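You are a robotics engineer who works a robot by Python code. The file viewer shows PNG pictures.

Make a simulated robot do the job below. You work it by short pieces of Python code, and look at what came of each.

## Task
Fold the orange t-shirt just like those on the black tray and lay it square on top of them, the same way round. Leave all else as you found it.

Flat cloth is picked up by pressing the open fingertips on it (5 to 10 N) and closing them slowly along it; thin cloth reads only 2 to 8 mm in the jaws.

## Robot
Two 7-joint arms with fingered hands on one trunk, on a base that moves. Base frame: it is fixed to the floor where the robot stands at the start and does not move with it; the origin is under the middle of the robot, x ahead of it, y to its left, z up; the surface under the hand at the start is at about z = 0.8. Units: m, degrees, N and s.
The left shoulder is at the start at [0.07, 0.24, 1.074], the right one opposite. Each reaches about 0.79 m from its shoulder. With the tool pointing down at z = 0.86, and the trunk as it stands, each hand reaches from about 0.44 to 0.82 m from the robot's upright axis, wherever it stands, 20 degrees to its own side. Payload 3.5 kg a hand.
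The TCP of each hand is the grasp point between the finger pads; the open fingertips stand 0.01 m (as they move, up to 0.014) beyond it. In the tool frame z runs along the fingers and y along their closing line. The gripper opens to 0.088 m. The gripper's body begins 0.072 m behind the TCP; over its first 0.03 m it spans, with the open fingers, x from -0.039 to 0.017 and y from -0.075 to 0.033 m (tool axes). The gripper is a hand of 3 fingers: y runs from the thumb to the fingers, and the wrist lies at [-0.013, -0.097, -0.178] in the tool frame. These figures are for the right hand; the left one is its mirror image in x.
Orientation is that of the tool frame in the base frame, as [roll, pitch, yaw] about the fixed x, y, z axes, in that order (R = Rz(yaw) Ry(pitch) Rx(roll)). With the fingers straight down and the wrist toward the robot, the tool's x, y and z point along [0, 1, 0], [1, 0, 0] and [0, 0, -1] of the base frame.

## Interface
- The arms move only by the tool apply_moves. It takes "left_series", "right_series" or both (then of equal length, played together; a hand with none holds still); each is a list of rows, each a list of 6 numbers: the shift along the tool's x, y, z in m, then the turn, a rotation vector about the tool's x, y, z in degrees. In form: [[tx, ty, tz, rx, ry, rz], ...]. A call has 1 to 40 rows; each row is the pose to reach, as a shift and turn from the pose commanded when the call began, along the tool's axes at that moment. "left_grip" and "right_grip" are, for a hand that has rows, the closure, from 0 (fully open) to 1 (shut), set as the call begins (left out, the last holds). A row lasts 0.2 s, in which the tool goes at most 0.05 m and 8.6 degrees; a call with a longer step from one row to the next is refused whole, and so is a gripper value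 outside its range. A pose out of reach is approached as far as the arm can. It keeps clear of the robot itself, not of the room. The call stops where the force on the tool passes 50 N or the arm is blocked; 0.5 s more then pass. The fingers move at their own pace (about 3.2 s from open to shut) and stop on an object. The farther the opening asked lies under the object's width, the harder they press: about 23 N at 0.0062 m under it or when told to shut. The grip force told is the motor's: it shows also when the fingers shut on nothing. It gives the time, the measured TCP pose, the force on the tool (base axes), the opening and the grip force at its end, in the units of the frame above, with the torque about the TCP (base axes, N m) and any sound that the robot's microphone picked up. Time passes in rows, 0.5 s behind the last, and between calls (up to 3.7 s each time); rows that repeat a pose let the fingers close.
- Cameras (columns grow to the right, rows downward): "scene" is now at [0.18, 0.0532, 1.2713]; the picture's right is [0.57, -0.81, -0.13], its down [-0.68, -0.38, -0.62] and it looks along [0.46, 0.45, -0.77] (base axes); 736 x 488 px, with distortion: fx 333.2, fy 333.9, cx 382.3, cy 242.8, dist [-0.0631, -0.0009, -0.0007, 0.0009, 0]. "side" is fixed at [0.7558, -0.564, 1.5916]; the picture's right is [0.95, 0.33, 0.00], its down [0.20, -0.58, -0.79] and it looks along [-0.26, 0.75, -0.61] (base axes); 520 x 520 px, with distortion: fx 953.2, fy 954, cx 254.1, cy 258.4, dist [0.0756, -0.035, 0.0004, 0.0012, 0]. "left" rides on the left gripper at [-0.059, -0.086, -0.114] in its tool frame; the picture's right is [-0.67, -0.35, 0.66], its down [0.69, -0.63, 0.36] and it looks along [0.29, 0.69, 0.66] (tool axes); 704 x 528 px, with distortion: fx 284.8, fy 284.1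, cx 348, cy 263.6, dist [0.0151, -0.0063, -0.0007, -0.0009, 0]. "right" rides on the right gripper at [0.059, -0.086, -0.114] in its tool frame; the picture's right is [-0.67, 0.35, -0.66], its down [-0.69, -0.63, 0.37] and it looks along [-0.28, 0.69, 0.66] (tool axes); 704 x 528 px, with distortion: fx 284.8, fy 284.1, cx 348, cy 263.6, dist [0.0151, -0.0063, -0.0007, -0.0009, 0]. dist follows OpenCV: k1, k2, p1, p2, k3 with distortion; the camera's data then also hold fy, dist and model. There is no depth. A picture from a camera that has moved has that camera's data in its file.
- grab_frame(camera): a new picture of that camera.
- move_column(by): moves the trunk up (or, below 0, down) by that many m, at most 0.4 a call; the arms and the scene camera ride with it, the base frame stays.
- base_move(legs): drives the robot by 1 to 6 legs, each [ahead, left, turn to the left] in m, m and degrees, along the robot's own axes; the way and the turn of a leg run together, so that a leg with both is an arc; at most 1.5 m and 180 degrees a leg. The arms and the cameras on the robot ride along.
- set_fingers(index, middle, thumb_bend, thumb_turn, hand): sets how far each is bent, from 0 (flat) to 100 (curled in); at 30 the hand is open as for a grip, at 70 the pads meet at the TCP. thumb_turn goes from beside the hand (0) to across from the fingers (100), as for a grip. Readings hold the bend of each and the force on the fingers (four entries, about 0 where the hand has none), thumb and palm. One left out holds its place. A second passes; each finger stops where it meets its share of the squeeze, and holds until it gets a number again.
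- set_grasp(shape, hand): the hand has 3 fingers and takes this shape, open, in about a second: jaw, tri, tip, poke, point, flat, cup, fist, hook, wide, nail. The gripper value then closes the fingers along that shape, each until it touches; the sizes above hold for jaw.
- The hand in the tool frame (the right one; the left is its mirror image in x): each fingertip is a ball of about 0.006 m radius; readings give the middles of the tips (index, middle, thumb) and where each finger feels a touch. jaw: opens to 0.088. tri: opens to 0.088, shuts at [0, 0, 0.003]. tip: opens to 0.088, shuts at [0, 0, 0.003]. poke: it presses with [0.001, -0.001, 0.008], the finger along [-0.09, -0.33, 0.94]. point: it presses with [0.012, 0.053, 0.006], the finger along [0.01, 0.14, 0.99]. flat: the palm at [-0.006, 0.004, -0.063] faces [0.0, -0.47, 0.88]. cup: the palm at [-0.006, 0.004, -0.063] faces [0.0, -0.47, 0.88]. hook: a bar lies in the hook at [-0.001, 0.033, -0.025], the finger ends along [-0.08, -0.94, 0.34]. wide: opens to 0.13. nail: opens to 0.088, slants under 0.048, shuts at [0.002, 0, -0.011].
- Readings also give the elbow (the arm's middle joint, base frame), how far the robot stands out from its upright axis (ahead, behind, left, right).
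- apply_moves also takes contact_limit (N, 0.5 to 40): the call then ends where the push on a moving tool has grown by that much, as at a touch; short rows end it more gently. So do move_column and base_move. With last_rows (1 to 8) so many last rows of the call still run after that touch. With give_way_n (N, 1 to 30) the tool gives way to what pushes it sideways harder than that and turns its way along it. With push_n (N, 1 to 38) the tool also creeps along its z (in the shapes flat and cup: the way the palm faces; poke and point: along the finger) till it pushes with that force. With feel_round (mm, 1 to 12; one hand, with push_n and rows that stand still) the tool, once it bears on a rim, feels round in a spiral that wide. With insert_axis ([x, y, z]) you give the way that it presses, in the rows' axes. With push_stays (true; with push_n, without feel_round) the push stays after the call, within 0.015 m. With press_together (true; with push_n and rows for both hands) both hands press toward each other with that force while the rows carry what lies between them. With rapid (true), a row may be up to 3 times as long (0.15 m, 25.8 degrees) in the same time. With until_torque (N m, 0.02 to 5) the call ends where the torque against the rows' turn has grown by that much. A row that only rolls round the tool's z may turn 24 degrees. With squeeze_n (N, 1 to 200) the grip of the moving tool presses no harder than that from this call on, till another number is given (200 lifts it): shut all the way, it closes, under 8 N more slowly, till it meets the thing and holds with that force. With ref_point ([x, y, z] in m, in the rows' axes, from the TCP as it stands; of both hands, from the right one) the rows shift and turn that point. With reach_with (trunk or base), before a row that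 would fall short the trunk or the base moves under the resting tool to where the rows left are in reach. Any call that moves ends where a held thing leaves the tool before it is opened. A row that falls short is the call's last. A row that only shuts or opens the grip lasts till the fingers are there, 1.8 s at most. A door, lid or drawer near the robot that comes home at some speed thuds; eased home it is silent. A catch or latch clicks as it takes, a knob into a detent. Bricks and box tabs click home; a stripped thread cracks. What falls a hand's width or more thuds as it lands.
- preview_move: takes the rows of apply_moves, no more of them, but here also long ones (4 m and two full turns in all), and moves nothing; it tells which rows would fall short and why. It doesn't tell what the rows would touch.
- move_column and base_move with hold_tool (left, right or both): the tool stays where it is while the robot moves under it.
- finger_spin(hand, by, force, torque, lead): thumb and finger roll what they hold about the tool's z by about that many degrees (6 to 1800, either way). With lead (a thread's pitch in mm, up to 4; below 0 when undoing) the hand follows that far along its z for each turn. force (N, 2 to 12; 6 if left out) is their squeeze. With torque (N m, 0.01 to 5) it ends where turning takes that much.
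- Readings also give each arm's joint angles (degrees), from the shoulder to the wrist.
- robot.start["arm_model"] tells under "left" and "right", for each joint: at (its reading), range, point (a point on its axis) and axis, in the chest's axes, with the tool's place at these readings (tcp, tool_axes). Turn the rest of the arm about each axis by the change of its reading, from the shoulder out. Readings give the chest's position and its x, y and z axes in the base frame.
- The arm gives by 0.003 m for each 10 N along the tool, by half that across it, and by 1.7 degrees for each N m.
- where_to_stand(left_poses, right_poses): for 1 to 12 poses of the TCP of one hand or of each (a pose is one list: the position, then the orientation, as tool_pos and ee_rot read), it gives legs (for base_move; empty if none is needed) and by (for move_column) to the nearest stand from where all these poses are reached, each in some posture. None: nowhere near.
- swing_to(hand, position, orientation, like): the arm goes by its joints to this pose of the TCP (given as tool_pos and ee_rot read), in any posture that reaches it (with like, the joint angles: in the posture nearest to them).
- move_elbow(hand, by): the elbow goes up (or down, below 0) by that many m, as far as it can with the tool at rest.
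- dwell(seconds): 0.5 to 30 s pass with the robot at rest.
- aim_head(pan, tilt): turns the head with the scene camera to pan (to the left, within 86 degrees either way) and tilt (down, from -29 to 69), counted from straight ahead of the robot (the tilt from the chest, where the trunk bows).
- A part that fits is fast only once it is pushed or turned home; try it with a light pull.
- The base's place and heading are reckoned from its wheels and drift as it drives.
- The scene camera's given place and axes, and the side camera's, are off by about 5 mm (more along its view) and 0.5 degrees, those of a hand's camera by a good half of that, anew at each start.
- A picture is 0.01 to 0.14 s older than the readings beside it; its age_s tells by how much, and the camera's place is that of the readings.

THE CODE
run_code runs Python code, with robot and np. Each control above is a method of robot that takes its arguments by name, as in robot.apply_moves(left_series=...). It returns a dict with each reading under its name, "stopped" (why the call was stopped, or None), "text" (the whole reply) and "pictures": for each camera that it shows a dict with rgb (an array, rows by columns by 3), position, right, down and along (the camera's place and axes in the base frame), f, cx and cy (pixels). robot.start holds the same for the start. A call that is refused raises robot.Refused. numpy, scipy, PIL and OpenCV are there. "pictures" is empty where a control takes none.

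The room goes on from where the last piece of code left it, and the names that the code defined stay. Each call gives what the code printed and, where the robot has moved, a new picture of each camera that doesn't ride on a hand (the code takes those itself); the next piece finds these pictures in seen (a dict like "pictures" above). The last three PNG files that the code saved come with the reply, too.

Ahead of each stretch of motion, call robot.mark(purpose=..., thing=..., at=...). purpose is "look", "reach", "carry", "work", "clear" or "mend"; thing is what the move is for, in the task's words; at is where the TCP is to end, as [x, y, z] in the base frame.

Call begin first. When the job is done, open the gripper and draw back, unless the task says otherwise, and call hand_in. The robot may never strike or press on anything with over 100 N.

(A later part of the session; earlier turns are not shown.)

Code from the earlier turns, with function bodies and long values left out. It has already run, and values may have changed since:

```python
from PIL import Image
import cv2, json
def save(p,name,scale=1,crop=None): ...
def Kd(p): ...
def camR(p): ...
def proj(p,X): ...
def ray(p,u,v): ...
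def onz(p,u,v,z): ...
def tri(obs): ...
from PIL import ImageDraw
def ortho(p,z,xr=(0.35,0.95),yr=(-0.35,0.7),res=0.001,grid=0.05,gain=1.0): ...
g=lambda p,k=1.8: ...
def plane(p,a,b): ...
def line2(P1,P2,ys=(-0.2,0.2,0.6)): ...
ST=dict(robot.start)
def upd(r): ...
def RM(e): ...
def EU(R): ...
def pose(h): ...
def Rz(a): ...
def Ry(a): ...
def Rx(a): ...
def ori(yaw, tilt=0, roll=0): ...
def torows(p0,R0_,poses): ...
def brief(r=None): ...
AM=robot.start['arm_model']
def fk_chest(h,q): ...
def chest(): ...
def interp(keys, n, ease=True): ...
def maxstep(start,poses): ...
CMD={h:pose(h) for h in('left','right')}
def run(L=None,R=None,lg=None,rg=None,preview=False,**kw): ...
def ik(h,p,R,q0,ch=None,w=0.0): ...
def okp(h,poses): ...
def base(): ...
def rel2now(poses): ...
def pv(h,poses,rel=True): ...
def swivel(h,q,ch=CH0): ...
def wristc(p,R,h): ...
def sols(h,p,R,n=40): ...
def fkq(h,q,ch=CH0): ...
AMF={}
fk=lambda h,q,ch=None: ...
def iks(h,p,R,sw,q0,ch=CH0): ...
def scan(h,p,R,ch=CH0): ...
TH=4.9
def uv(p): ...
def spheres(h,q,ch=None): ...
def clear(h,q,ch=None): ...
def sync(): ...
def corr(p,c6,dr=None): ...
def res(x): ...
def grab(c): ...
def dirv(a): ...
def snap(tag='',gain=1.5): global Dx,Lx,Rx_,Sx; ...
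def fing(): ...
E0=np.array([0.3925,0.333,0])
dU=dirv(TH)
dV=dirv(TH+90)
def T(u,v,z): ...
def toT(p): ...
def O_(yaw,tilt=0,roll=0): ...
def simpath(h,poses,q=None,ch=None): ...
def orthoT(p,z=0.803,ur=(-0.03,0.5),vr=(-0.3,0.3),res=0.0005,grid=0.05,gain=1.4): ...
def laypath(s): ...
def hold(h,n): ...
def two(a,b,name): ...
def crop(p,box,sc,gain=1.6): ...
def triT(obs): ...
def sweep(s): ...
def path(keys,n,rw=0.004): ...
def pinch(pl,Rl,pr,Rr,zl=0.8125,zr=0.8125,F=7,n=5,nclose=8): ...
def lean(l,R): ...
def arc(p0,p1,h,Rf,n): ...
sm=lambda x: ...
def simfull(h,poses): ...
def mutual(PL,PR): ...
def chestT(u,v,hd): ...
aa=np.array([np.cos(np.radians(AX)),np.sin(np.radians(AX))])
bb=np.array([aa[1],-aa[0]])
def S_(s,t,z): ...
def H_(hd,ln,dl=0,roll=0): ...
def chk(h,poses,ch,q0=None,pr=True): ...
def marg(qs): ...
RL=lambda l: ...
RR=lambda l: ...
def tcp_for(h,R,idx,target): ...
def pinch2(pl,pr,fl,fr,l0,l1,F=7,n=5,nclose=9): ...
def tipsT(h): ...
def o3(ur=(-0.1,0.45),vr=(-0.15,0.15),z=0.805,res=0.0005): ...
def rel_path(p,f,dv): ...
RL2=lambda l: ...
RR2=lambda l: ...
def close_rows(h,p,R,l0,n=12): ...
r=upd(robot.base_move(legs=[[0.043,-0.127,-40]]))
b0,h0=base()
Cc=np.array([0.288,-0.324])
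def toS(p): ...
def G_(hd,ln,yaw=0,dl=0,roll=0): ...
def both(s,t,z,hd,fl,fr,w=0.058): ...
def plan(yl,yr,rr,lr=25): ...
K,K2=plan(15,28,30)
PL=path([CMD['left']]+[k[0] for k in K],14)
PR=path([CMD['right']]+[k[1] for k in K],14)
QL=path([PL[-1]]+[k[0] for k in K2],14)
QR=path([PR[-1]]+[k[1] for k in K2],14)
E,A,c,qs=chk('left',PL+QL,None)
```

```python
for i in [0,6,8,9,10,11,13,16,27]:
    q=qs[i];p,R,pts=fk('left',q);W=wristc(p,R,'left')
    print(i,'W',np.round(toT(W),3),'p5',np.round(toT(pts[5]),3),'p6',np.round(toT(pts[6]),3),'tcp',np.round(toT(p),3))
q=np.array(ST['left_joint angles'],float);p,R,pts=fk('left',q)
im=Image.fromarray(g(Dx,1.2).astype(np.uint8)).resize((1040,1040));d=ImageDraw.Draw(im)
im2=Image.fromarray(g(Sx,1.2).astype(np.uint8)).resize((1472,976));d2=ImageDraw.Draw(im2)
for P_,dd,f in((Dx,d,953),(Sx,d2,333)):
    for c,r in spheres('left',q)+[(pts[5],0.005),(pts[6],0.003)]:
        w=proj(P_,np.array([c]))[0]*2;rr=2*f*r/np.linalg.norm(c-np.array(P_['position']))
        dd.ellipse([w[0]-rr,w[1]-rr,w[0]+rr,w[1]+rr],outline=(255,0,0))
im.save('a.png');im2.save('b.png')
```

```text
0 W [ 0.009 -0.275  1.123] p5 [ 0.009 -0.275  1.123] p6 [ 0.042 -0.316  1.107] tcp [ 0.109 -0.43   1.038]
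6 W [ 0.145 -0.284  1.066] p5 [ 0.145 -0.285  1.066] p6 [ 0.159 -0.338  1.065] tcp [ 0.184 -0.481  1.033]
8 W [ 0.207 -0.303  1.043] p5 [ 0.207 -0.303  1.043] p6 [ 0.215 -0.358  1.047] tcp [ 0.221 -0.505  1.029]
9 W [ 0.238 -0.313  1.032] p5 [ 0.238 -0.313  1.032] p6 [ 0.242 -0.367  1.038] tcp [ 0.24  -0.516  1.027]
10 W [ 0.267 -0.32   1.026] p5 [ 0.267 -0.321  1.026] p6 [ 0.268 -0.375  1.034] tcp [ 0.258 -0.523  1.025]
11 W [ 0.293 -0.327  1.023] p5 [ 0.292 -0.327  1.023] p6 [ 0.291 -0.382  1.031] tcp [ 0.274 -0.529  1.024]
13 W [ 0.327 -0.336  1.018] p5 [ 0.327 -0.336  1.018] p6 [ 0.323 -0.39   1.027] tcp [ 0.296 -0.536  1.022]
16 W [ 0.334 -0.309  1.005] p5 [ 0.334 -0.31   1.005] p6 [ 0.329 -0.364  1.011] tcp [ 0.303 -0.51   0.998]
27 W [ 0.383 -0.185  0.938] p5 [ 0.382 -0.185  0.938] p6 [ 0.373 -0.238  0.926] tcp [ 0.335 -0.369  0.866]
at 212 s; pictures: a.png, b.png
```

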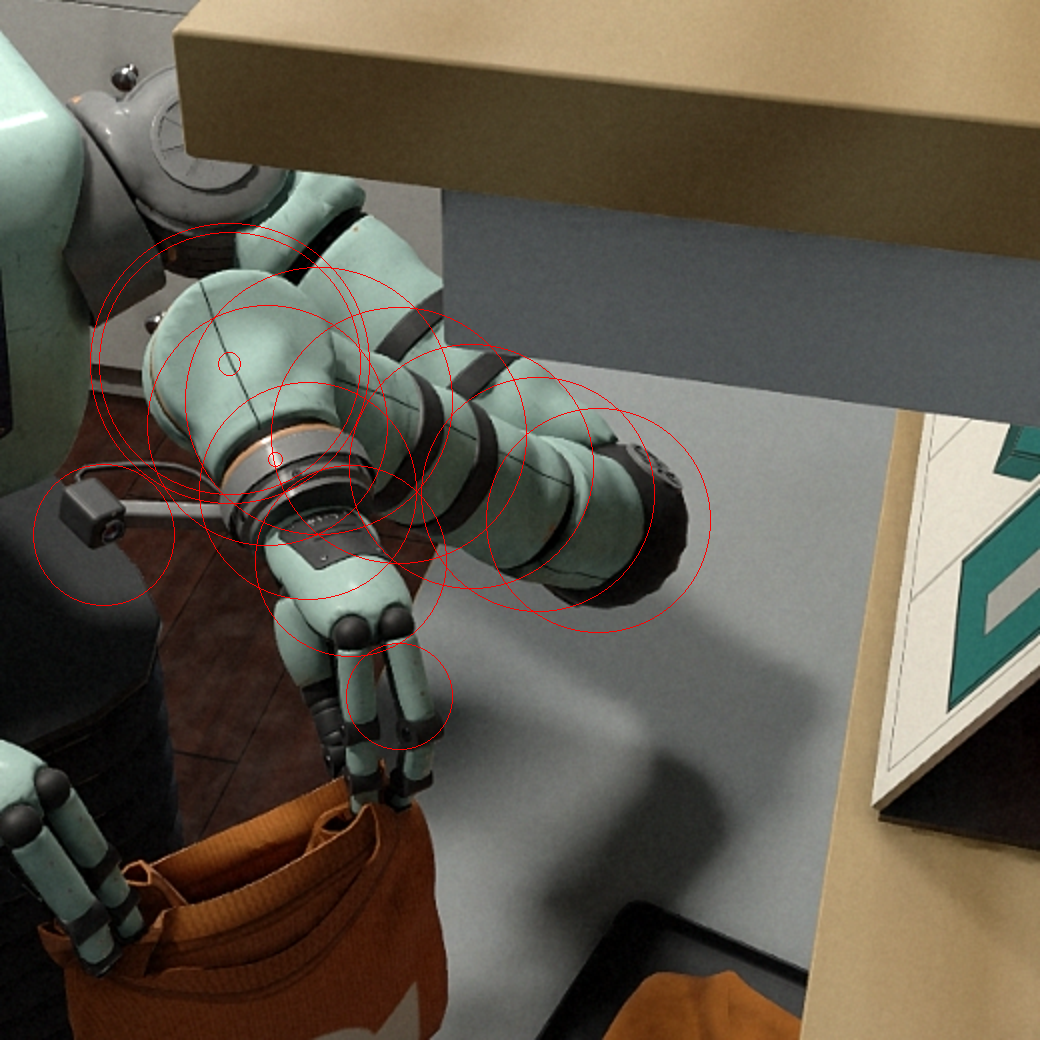

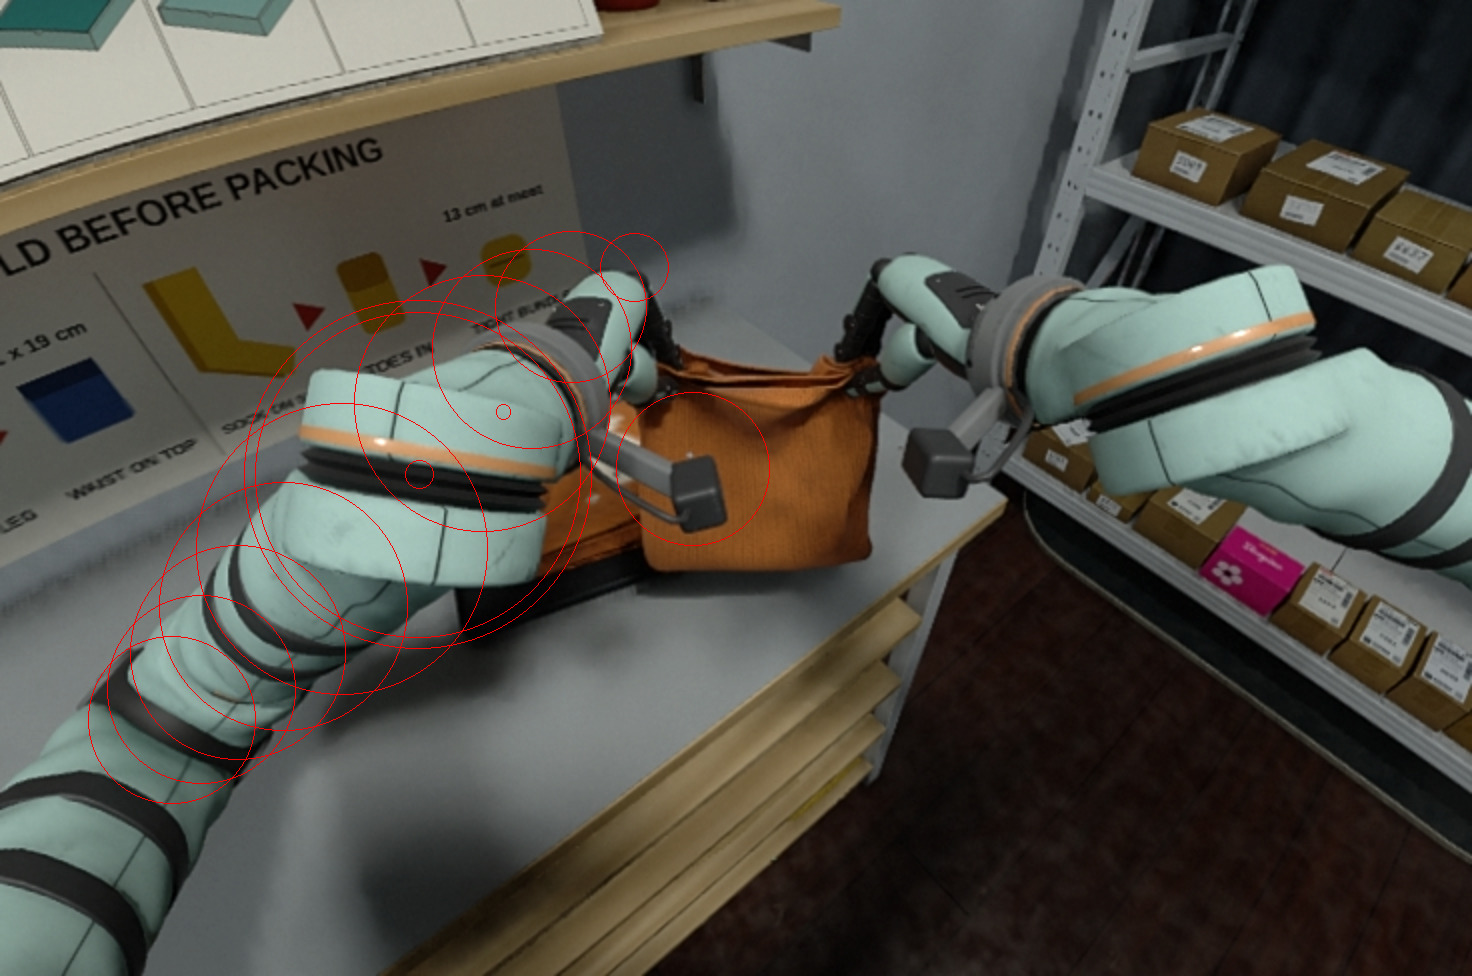

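```python
PL=path([CMD['left']]+[k[0] for k in K],16);PR=path([CMD['right']]+[k[1] for k in K],16)
robot.mark(purpose='carry',thing='folded orange t-shirt',at=list(map(float,PR[-1][0])))
r=run(PL,PR);fing()
print(toS(pose('left')[0]),toS(pose('right')[0]),clear('left',np.array(ST['left_joint angles'],float)))
snap()
Image.fromarray(g(Sx,1.4).astype(np.uint8)).resize((1472,976),Image.LANCZOS).save('sc.png')
def orthoS(p,z=0.836,sr=(-0.27,0.07),tr=(-0.14,0.14),res=0.0005,gain=1.6,ref=True):
    # picture: up = +t (away), left = +s (collar)
    ts=np.arange(tr[1],tr[0],-res);ss=np.arange(sr[1],sr[0],-res);Sg,Tg=np.meshgrid(ss,ts)
    Q=Cc+Sg.ravel()[:,None]*aa+Tg.ravel()[:,None]*bb
    X=E0+Q[:,:1]*dU+Q[:,1:]*dV+[0,0,z];w=proj(p,X).astype(np.float32)
    im=cv2.remap(p['rgb'],w[:,0].reshape(Sg.shape),w[:,1].reshape(Sg.shape),cv2.INTER_CUBIC)
    im=Image.fromarray(np.clip(im.astype(float)*gain,0,255).astype(np.uint8));d=ImageDraw.Draw(im,'RGBA')
    for x in np.arange(np.ceil(tr[0]/0.05-1e-6)*0.05,tr[1],0.05):
        v=(tr[1]-x)/res;d.line([(0,v),(im.width,v)],fill=(0,255,255,55));d.text((2,v-10),'%.2f'%x,fill=(0,255,255,255))
    for y in np.arange(np.ceil(sr[0]/0.05-1e-6)*0.05,sr[1],0.05):
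        u=(sr[1]-y)/res;d.line([(u,0),(u,im.height)],fill=(0,255,255,55));d.text((u+2,2),'%.2f'%y,fill=(0,255,255,255))
    if ref: d.line([((sr[1]-a)/res,(tr[1]-b)/res) for a,b in REF+REF[:1]],fill=(0,255,0,200))
    return im
REFT=[(0.333,-0.331),(0.345,-0.347),(0.368,-0.366),(0.318,-0.523),(0.172,-0.492),(0.2,-0.326),(0.228,-0.319),(0.243,-0.312),(0.285,-0.336)]
REF=[((np.array(q)-[0.288,-0.3215])@aa,(np.array(q)-[0.288,-0.3215])@bb) for q in REFT];print(np.round(REF,3))
def s3(z=0.836,**k):
    ims=[orthoS(p,z,**k) for p in (Sx,Lx,Rx_)]
    im=Image.new('RGB',(ims[0].width*3,ims[0].height))
    for i,a in enumerate(ims): im.paste(a,(i*a.width,0))
    im.save('o.png')
s3()
```

```text
t 216.8 stopped None base [0.059, 0.173, -35.2] chest [0.0947, 0.1438, 1.0787]
  left [0.7334, -0.1769, 1.0219] [118.0, 4.0, -0.2] F [-4.0, 2.2, 1.2] gap 0.0 gf 23.1 elb [0.574, 0.257, 1.068] q [89.3, 50.5, -77.6, 56.6, 23.5, 40.5, 52.6]
  right [0.6192, -0.1602, 1.0218] [149.3, -15.0, 40.1] F [-0.7, -2.7, -0.1] gap 0.0 gf 22.8 elb [0.264, -0.238, 1.06] q [95.8, 20.7, -58.9, 86.4, 53.2, -118.9, 134.7]
    left ff [0.0, 0.1, 0.0, 0.0, 0.0, 0.0] tips [[-0.0057, 0.0043, 0.0038], [0.01, -0.0002, 0.0026], [-0.004, -0.0078, 0.0027]]
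    right ff [0.0, 0.1, 0.0, 0.0, 0.0, 0.1] tips [[0.0049, 0.0046, 0.0037], [-0.0108, 0.0022, 0.0031], [0.0002, -0.0084, 0.0034]]
[-0.2059  0.0558  1.0219] [-0.2054 -0.0596  1.0218] (np.float64(0.039), np.float64(0.161))
[[ 0.001  0.046]
 [-0.012  0.061]
 [-0.025  0.088]
 [-0.19   0.075]
 [-0.192 -0.075]
 [-0.024 -0.085]
 [-0.011 -0.059]
 [-0.001 -0.046]
 [-0.015  0.   ]]
at 217 s; pictures: scene, side, hands.png, sc.png
```

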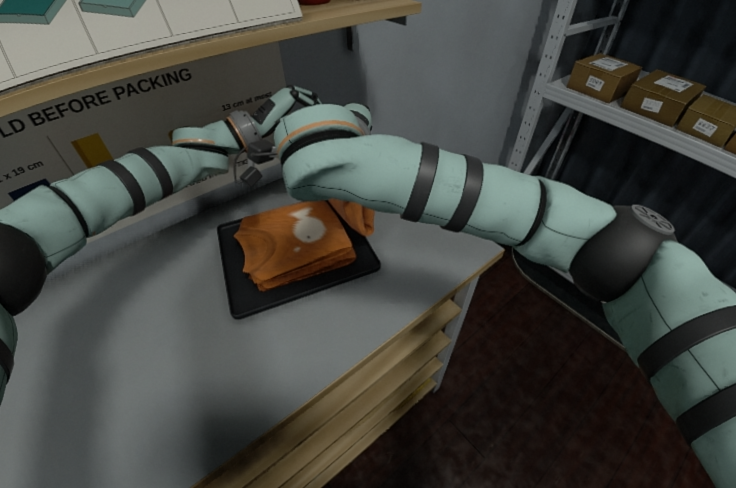

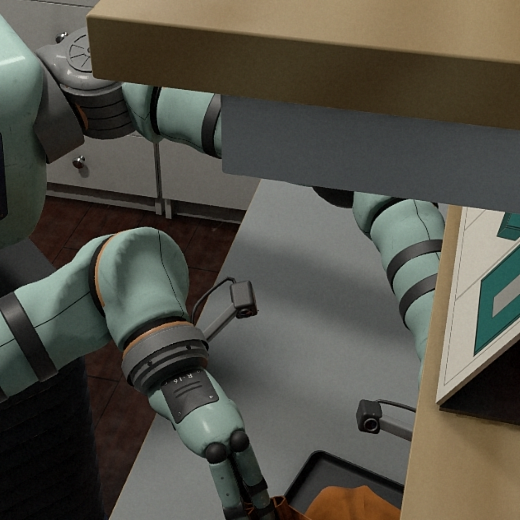

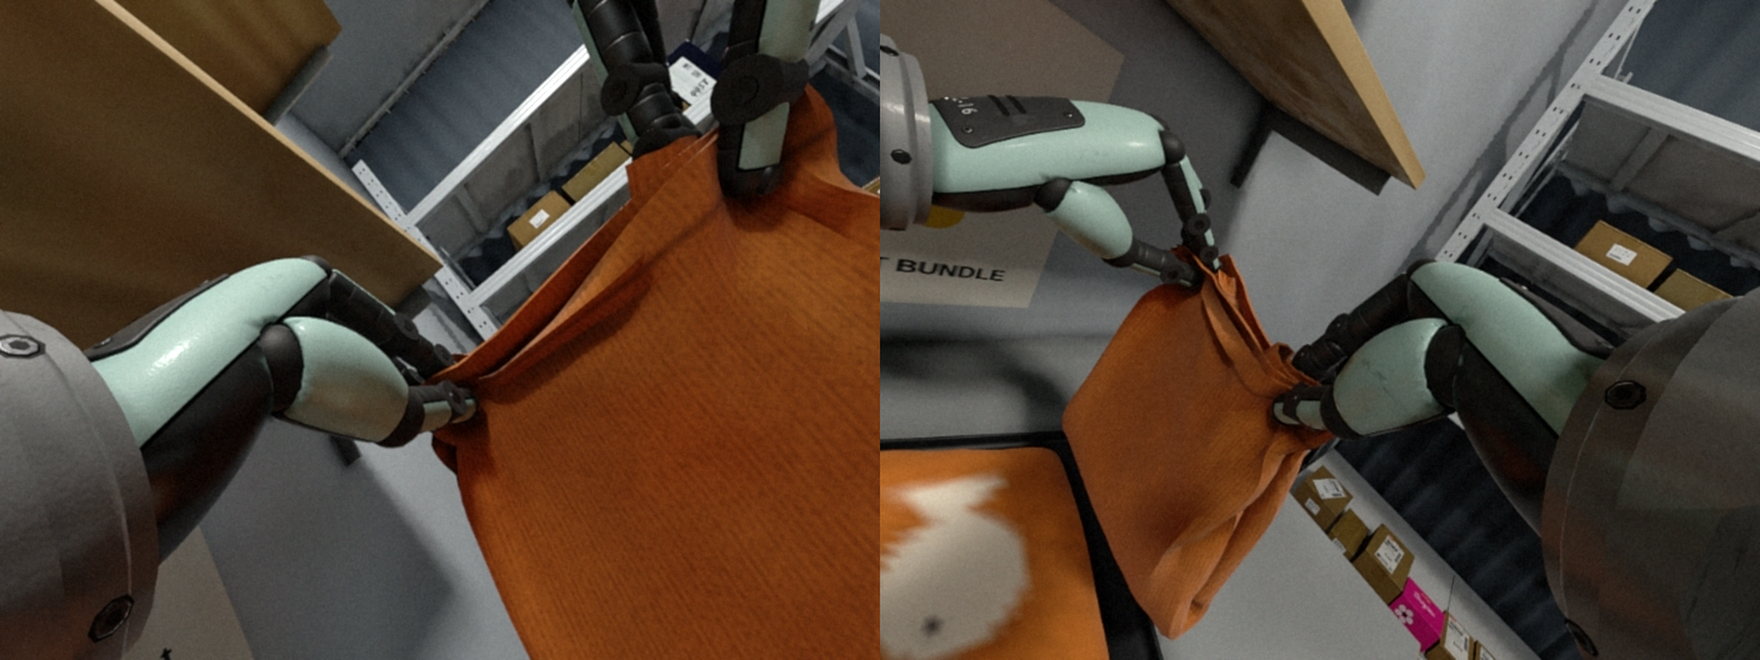

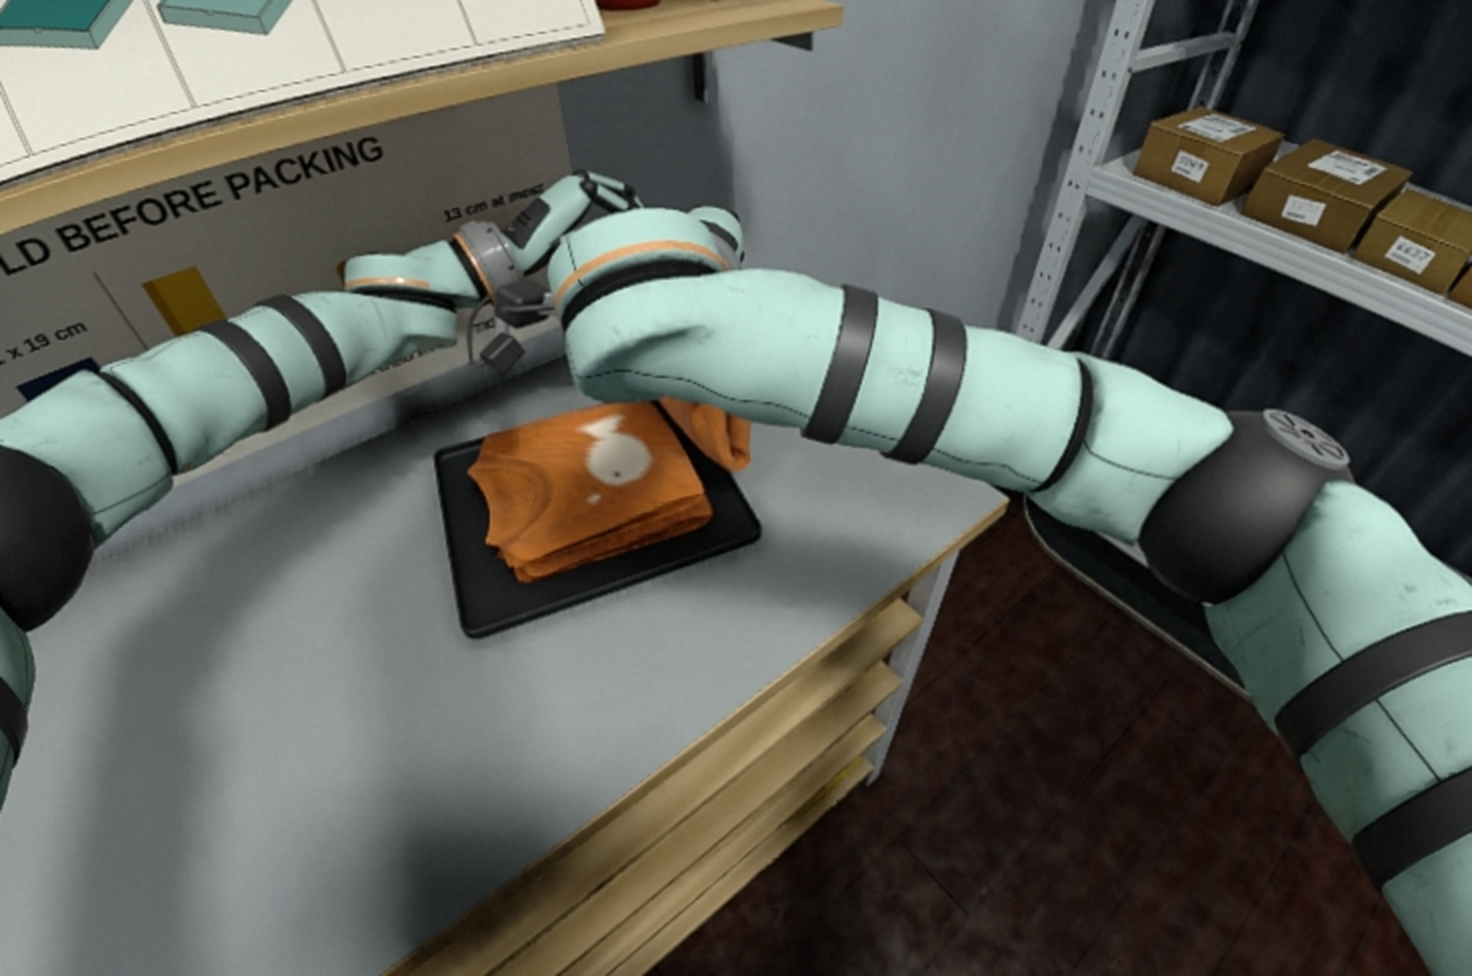

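```python
def triS(obs):
    X,e=tri([(p,u-0.5,v-0.5) for p,u,v in obs]);return np.round(toS(X),4),np.round(e,1)
print(triS([(Sx,369,235),(Rx_,(1172-880)/1.25,638/1.25)]))
for nm,a,b in [('eye',(617/2,474/2),((932-880)/1.25,625/1.25)),('tail far-right',(621/2,415/2),((1005-880)/1.25,478/1.25))]:
    print(nm,triS([(Sx,*a),(Rx_,*b)]))
# far bottom corner, on the ray of the right camera, at the hanging height
for z in (0.845,0.85,0.855): print(z,np.round(toS(onz(Rx_,(1068-880)/1.25,432/1.25,z)),3))
s3();two(crop(Sx,(290,170,400,280),7,1.6),crop(Rx_,(100,280,340,528),3,1.8),'a.png')
```

```text
(array([-0.2238, -0.0767,  0.8459]), array([[-0.8,  0.9],
       [ 3. , -3. ]]))
eye (array([-0.1269, -0.0188,  0.8353]), array([[ 0.1, -0. ],
       [-0.4,  0.1]]))
tail far-right (array([-0.1559,  0.0491,  0.8461]), array([[ 0.4, -0.3],
       [-1.8,  0.7]]))
0.845 [-0.198  0.083  0.845]
0.85 [-0.196  0.079  0.85 ]
0.855 [-0.193  0.075  0.855]
at 217 s; pictures: a.png
```

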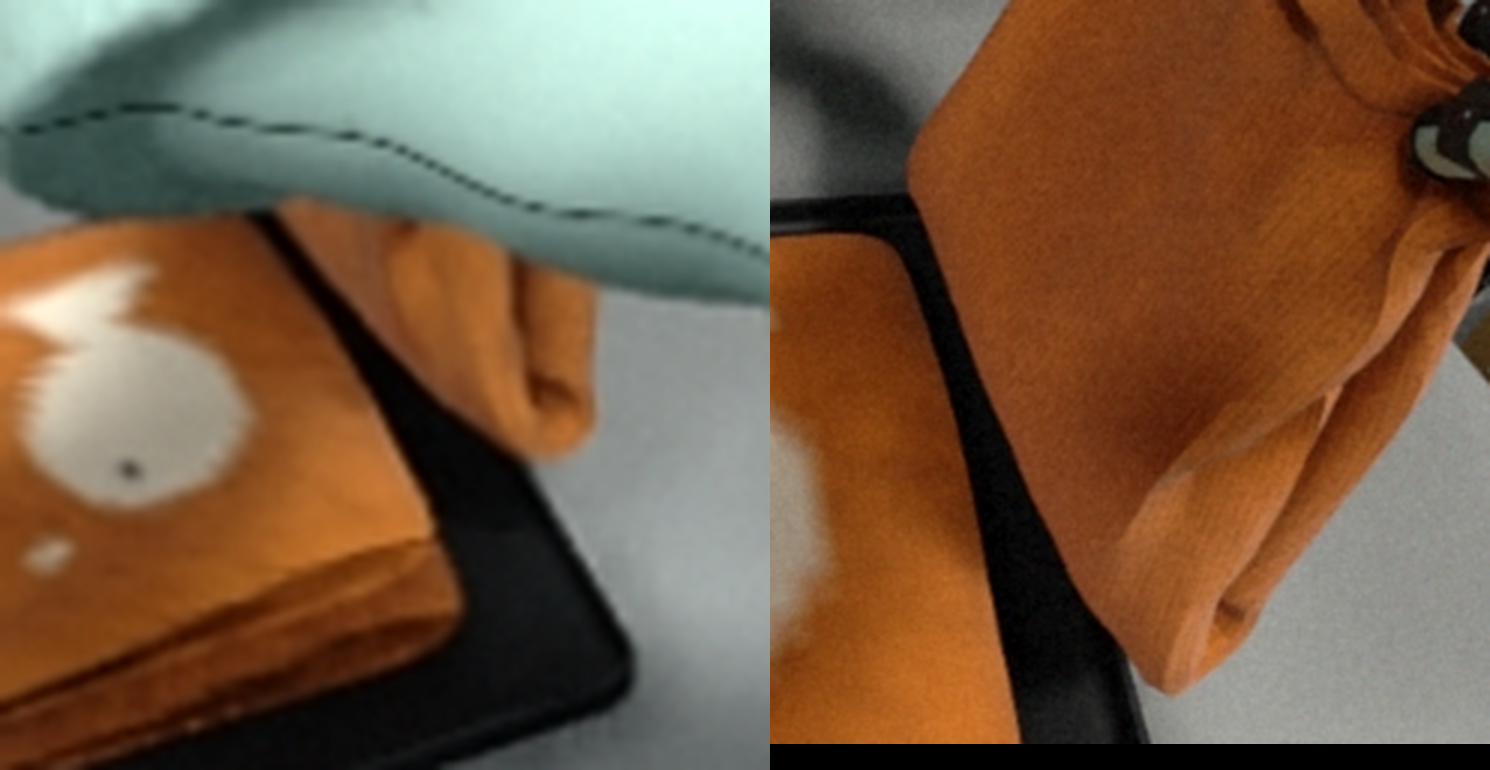

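```python
def s3(z=0.836,**k):
    k.setdefault('res',0.00055)
    ims=[orthoS(p,z,**k) for p in (Sx,Lx,Rx_)]
    im=Image.new('RGB',(ims[0].width*3,ims[0].height))
    for i,a in enumerate(ims): im.paste(a,(i*a.width,0))
    im.save('o.png')
HD=-103
KL=[(-0.194,1.025,(62,15,0,-8)),(-0.184,1.013,(61,15,0,-8)),(-0.163,0.99,(58,14,0,-8)),(-0.12,0.952,(52,13,0,-8)),(-0.068,0.899,(44,10,0,-7)),(-0.036,0.868,(40,9,0,-7))]
KR=[(-0.181,1.025,(30,28,10,23)),(-0.168,1.013,(30,28,10,23)),(-0.152,0.99,(30,28,10,24)),(-0.115,0.952,(29,27,10,26)),(-0.066,0.899,(28,25,10,28)),(-0.036,0.868,(27,23,10,29))]
QL=path([CMD['left']]+[(S_(s,0.056,z),G_(HD,*o)) for s,z,o in KL],20,rw=0.001)
QR=path([CMD['right']]+[(S_(s,-0.060,z),G_(HD,*o)) for s,z,o in KR],20,rw=0.001)
print(np.round([np.r_[toS(a[0])[[0,2]],toS(b[0])[[0,2]]] for a,b in zip(QL,QR)],3))
for h,P in(('left',QL),('right',QR)):
    E,A,c,qs=chk(h,P,None);print(h,round(E,4),c,marg(qs))
mutual(QL,QR)
r=run(QL,QR,preview=True)
if 'every row' in r['text']:
    robot.mark(purpose='carry',thing='folded orange t-shirt onto the stack',at=list(map(float,QR[-1][0])))
    r=run(QL,QR);fing();print(toS(pose('left')[0]),toS(pose('right')[0]))
    snap();crop(Sx,(180,130,440,330),5,1.6).save('sc.png');s3(0.85)
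```

```text
[[-0.199  1.024 -0.199  1.024]
 [-0.193  1.025 -0.191  1.025]
 [-0.187  1.018 -0.183  1.025]
 [-0.18   1.009 -0.174  1.021]
 [-0.172  1.    -0.166  1.011]
 [-0.163  0.99  -0.158  0.999]
 [-0.153  0.981 -0.15   0.988]
 [-0.142  0.971 -0.14   0.977]
 [-0.13   0.961 -0.129  0.966]
 [-0.119  0.951 -0.118  0.955]
 [-0.108  0.94  -0.107  0.943]
 [-0.097  0.929 -0.096  0.932]
 [-0.087  0.918 -0.086  0.921]
 [-0.077  0.908 -0.076  0.91 ]
 [-0.068  0.899 -0.067  0.9  ]
 [-0.059  0.89  -0.059  0.891]
 [-0.052  0.883 -0.051  0.884]
 [-0.045  0.877 -0.045  0.877]
 [-0.04   0.872 -0.04   0.872]
 [-0.036  0.868 -0.036  0.868]]
left 0.0 [0.041 0.075] 52.0
right 0.0 [0.089 0.1  ] 13.0
mutual 0.066
every row is in reach
left fingertips at the last pose, as now bent (base frame): [[0.751, -0.015, 0.869], [0.767, -0.011, 0.865], [0.753, -0.005, 0.861]]
right fingertips at the last pose, as now bent (base frame): [[0.65, 0.006, 0.869], [0.637, -0.001, 0.863], [0.641, 0.013, 0.862]]
t 222.5 stopped None base [0.059, 0.173, -35.2] chest [0.0948, 0.1453, 1.0788]
  left [0.756, -0.0093, 0.8676] [139.6, 5.3, -3.5] F [-3.0, -0.7, 1.2] gap 0.0 gf 23.2 elb [0.575, 0.3391, 1.062] q [82.5, 64.4, -93.3, 58.7, 5.8, 57.8, 56.0]
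  right [0.6428, 0.0079, 0.8685] [151.3, -21.2, 37.4] F [0.8, -4.6, -0.3] gap 0.0 gf 23.5 elb [0.302, -0.094, 1.021] q [97.5, -8.1, -81.0, 59.8, 50.9, -112.5, 161.1]
    left ff [0.0, 0.0, 0.1, 0.0, 0.0, 0.1] tips [[-0.0057, 0.0043, 0.0038], [0.01, -0.0002, 0.0026], [-0.004, -0.0078, 0.0027]]
    right ff [0.1, 0.0, 0.0, 0.0, 0.0, 0.1] tips [[0.0049, 0.0046, 0.0037], [-0.0108, 0.0022, 0.0031], [0.0002, -0.0084, 0.0034]]
[-0.0368  0.0546  0.8676] [-0.0357 -0.0599  0.8685]
at 223 s; pictures: scene, side, hands.png, sc.png, o.png
```

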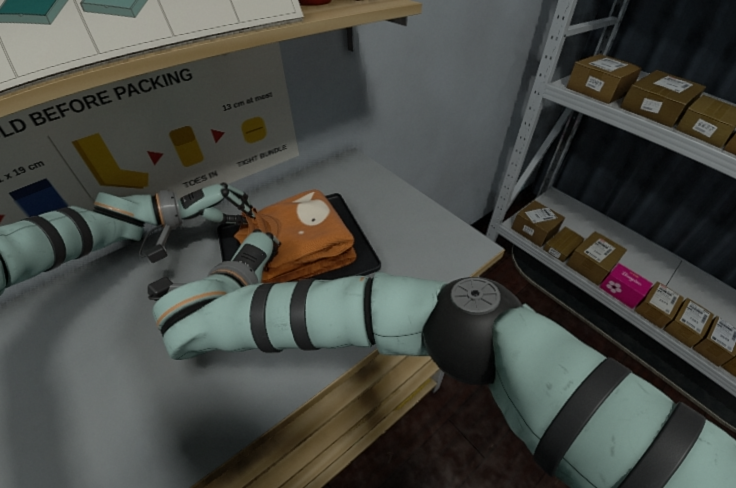

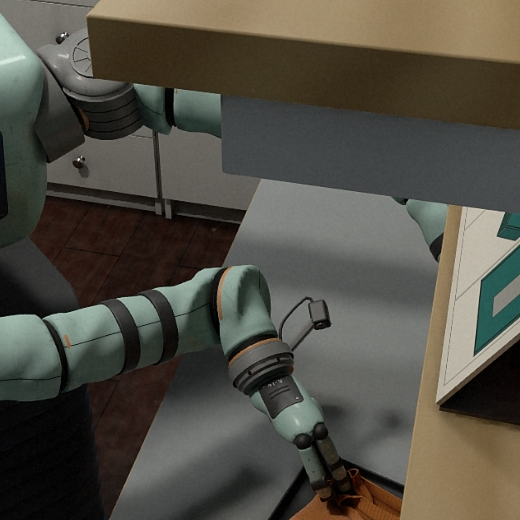

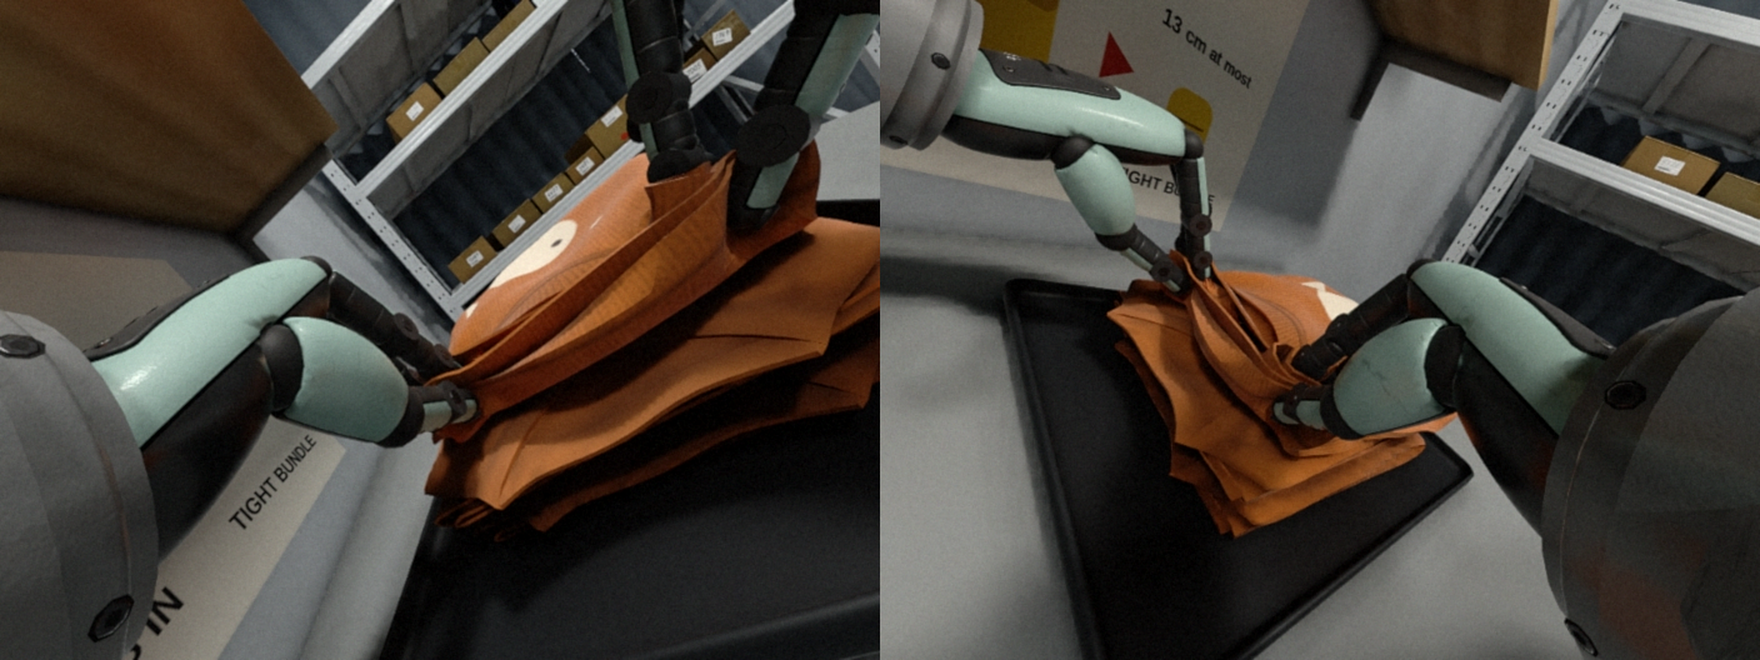

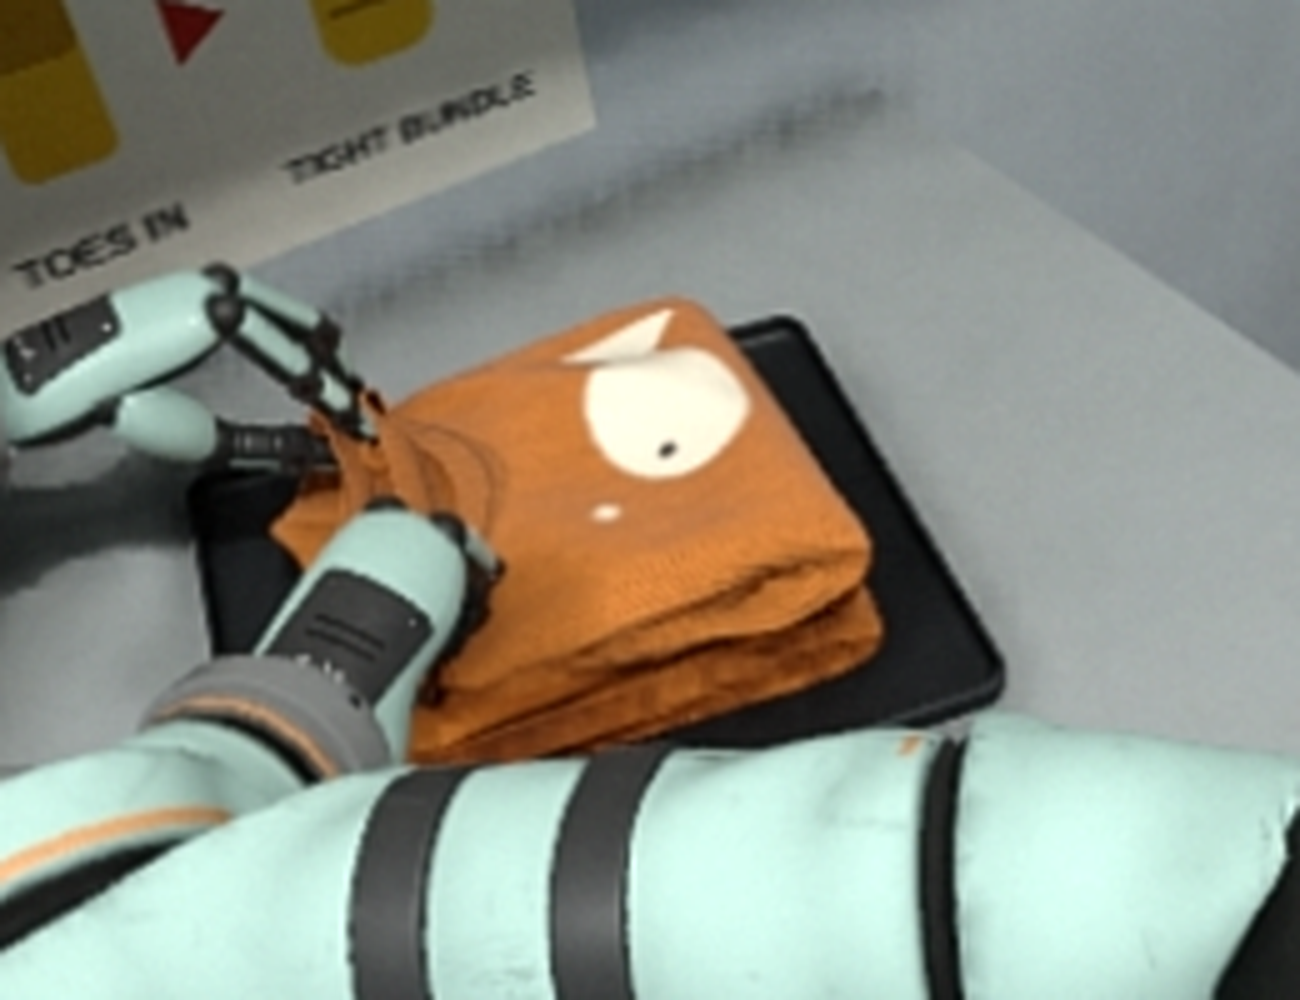

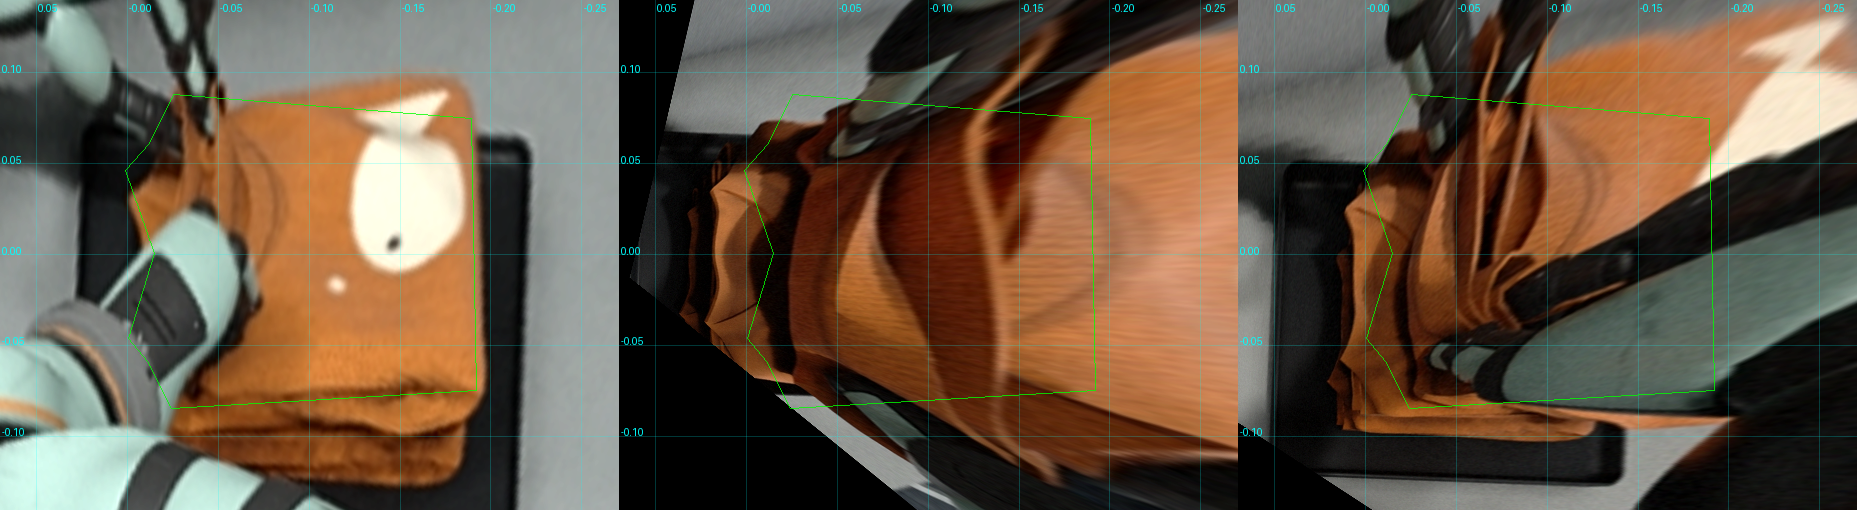

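```python
print('eye',triS([(Sx,313.6,219.8),(Lx,445.6,193.6)]))
print('bubble',triS([(Sx,301.2,232.6),(Lx,476.8,177.6)]))
two(crop(Lx,(330,90,704,430),2.5,1.9),crop(Rx_,(150,180,500,450),2.6,1.9),'a.png')
ims=[orthoS(Sx,z,res=0.00055) for z in (0.836,0.855,0.872)]
im=Image.new('RGB',(ims[0].width*3,ims[0].height))
for i,a in enumerate(ims): im.paste(a,(i*a.width,0))
im.save('o.png')
crop(Dx,(260,420,420,520),7,1.5).save('c.png')
```

```text
eye (array([-0.1409, -0.0213,  0.876 ]), array([[-0.1, -0.4],
       [ 1.1,  0.1]]))
bubble (array([-0.1113, -0.0408,  0.8744]), array([[-0.1, -0.6],
       [ 1.9,  0.2]]))
at 223 s; pictures: a.png, o.png, c.png
```

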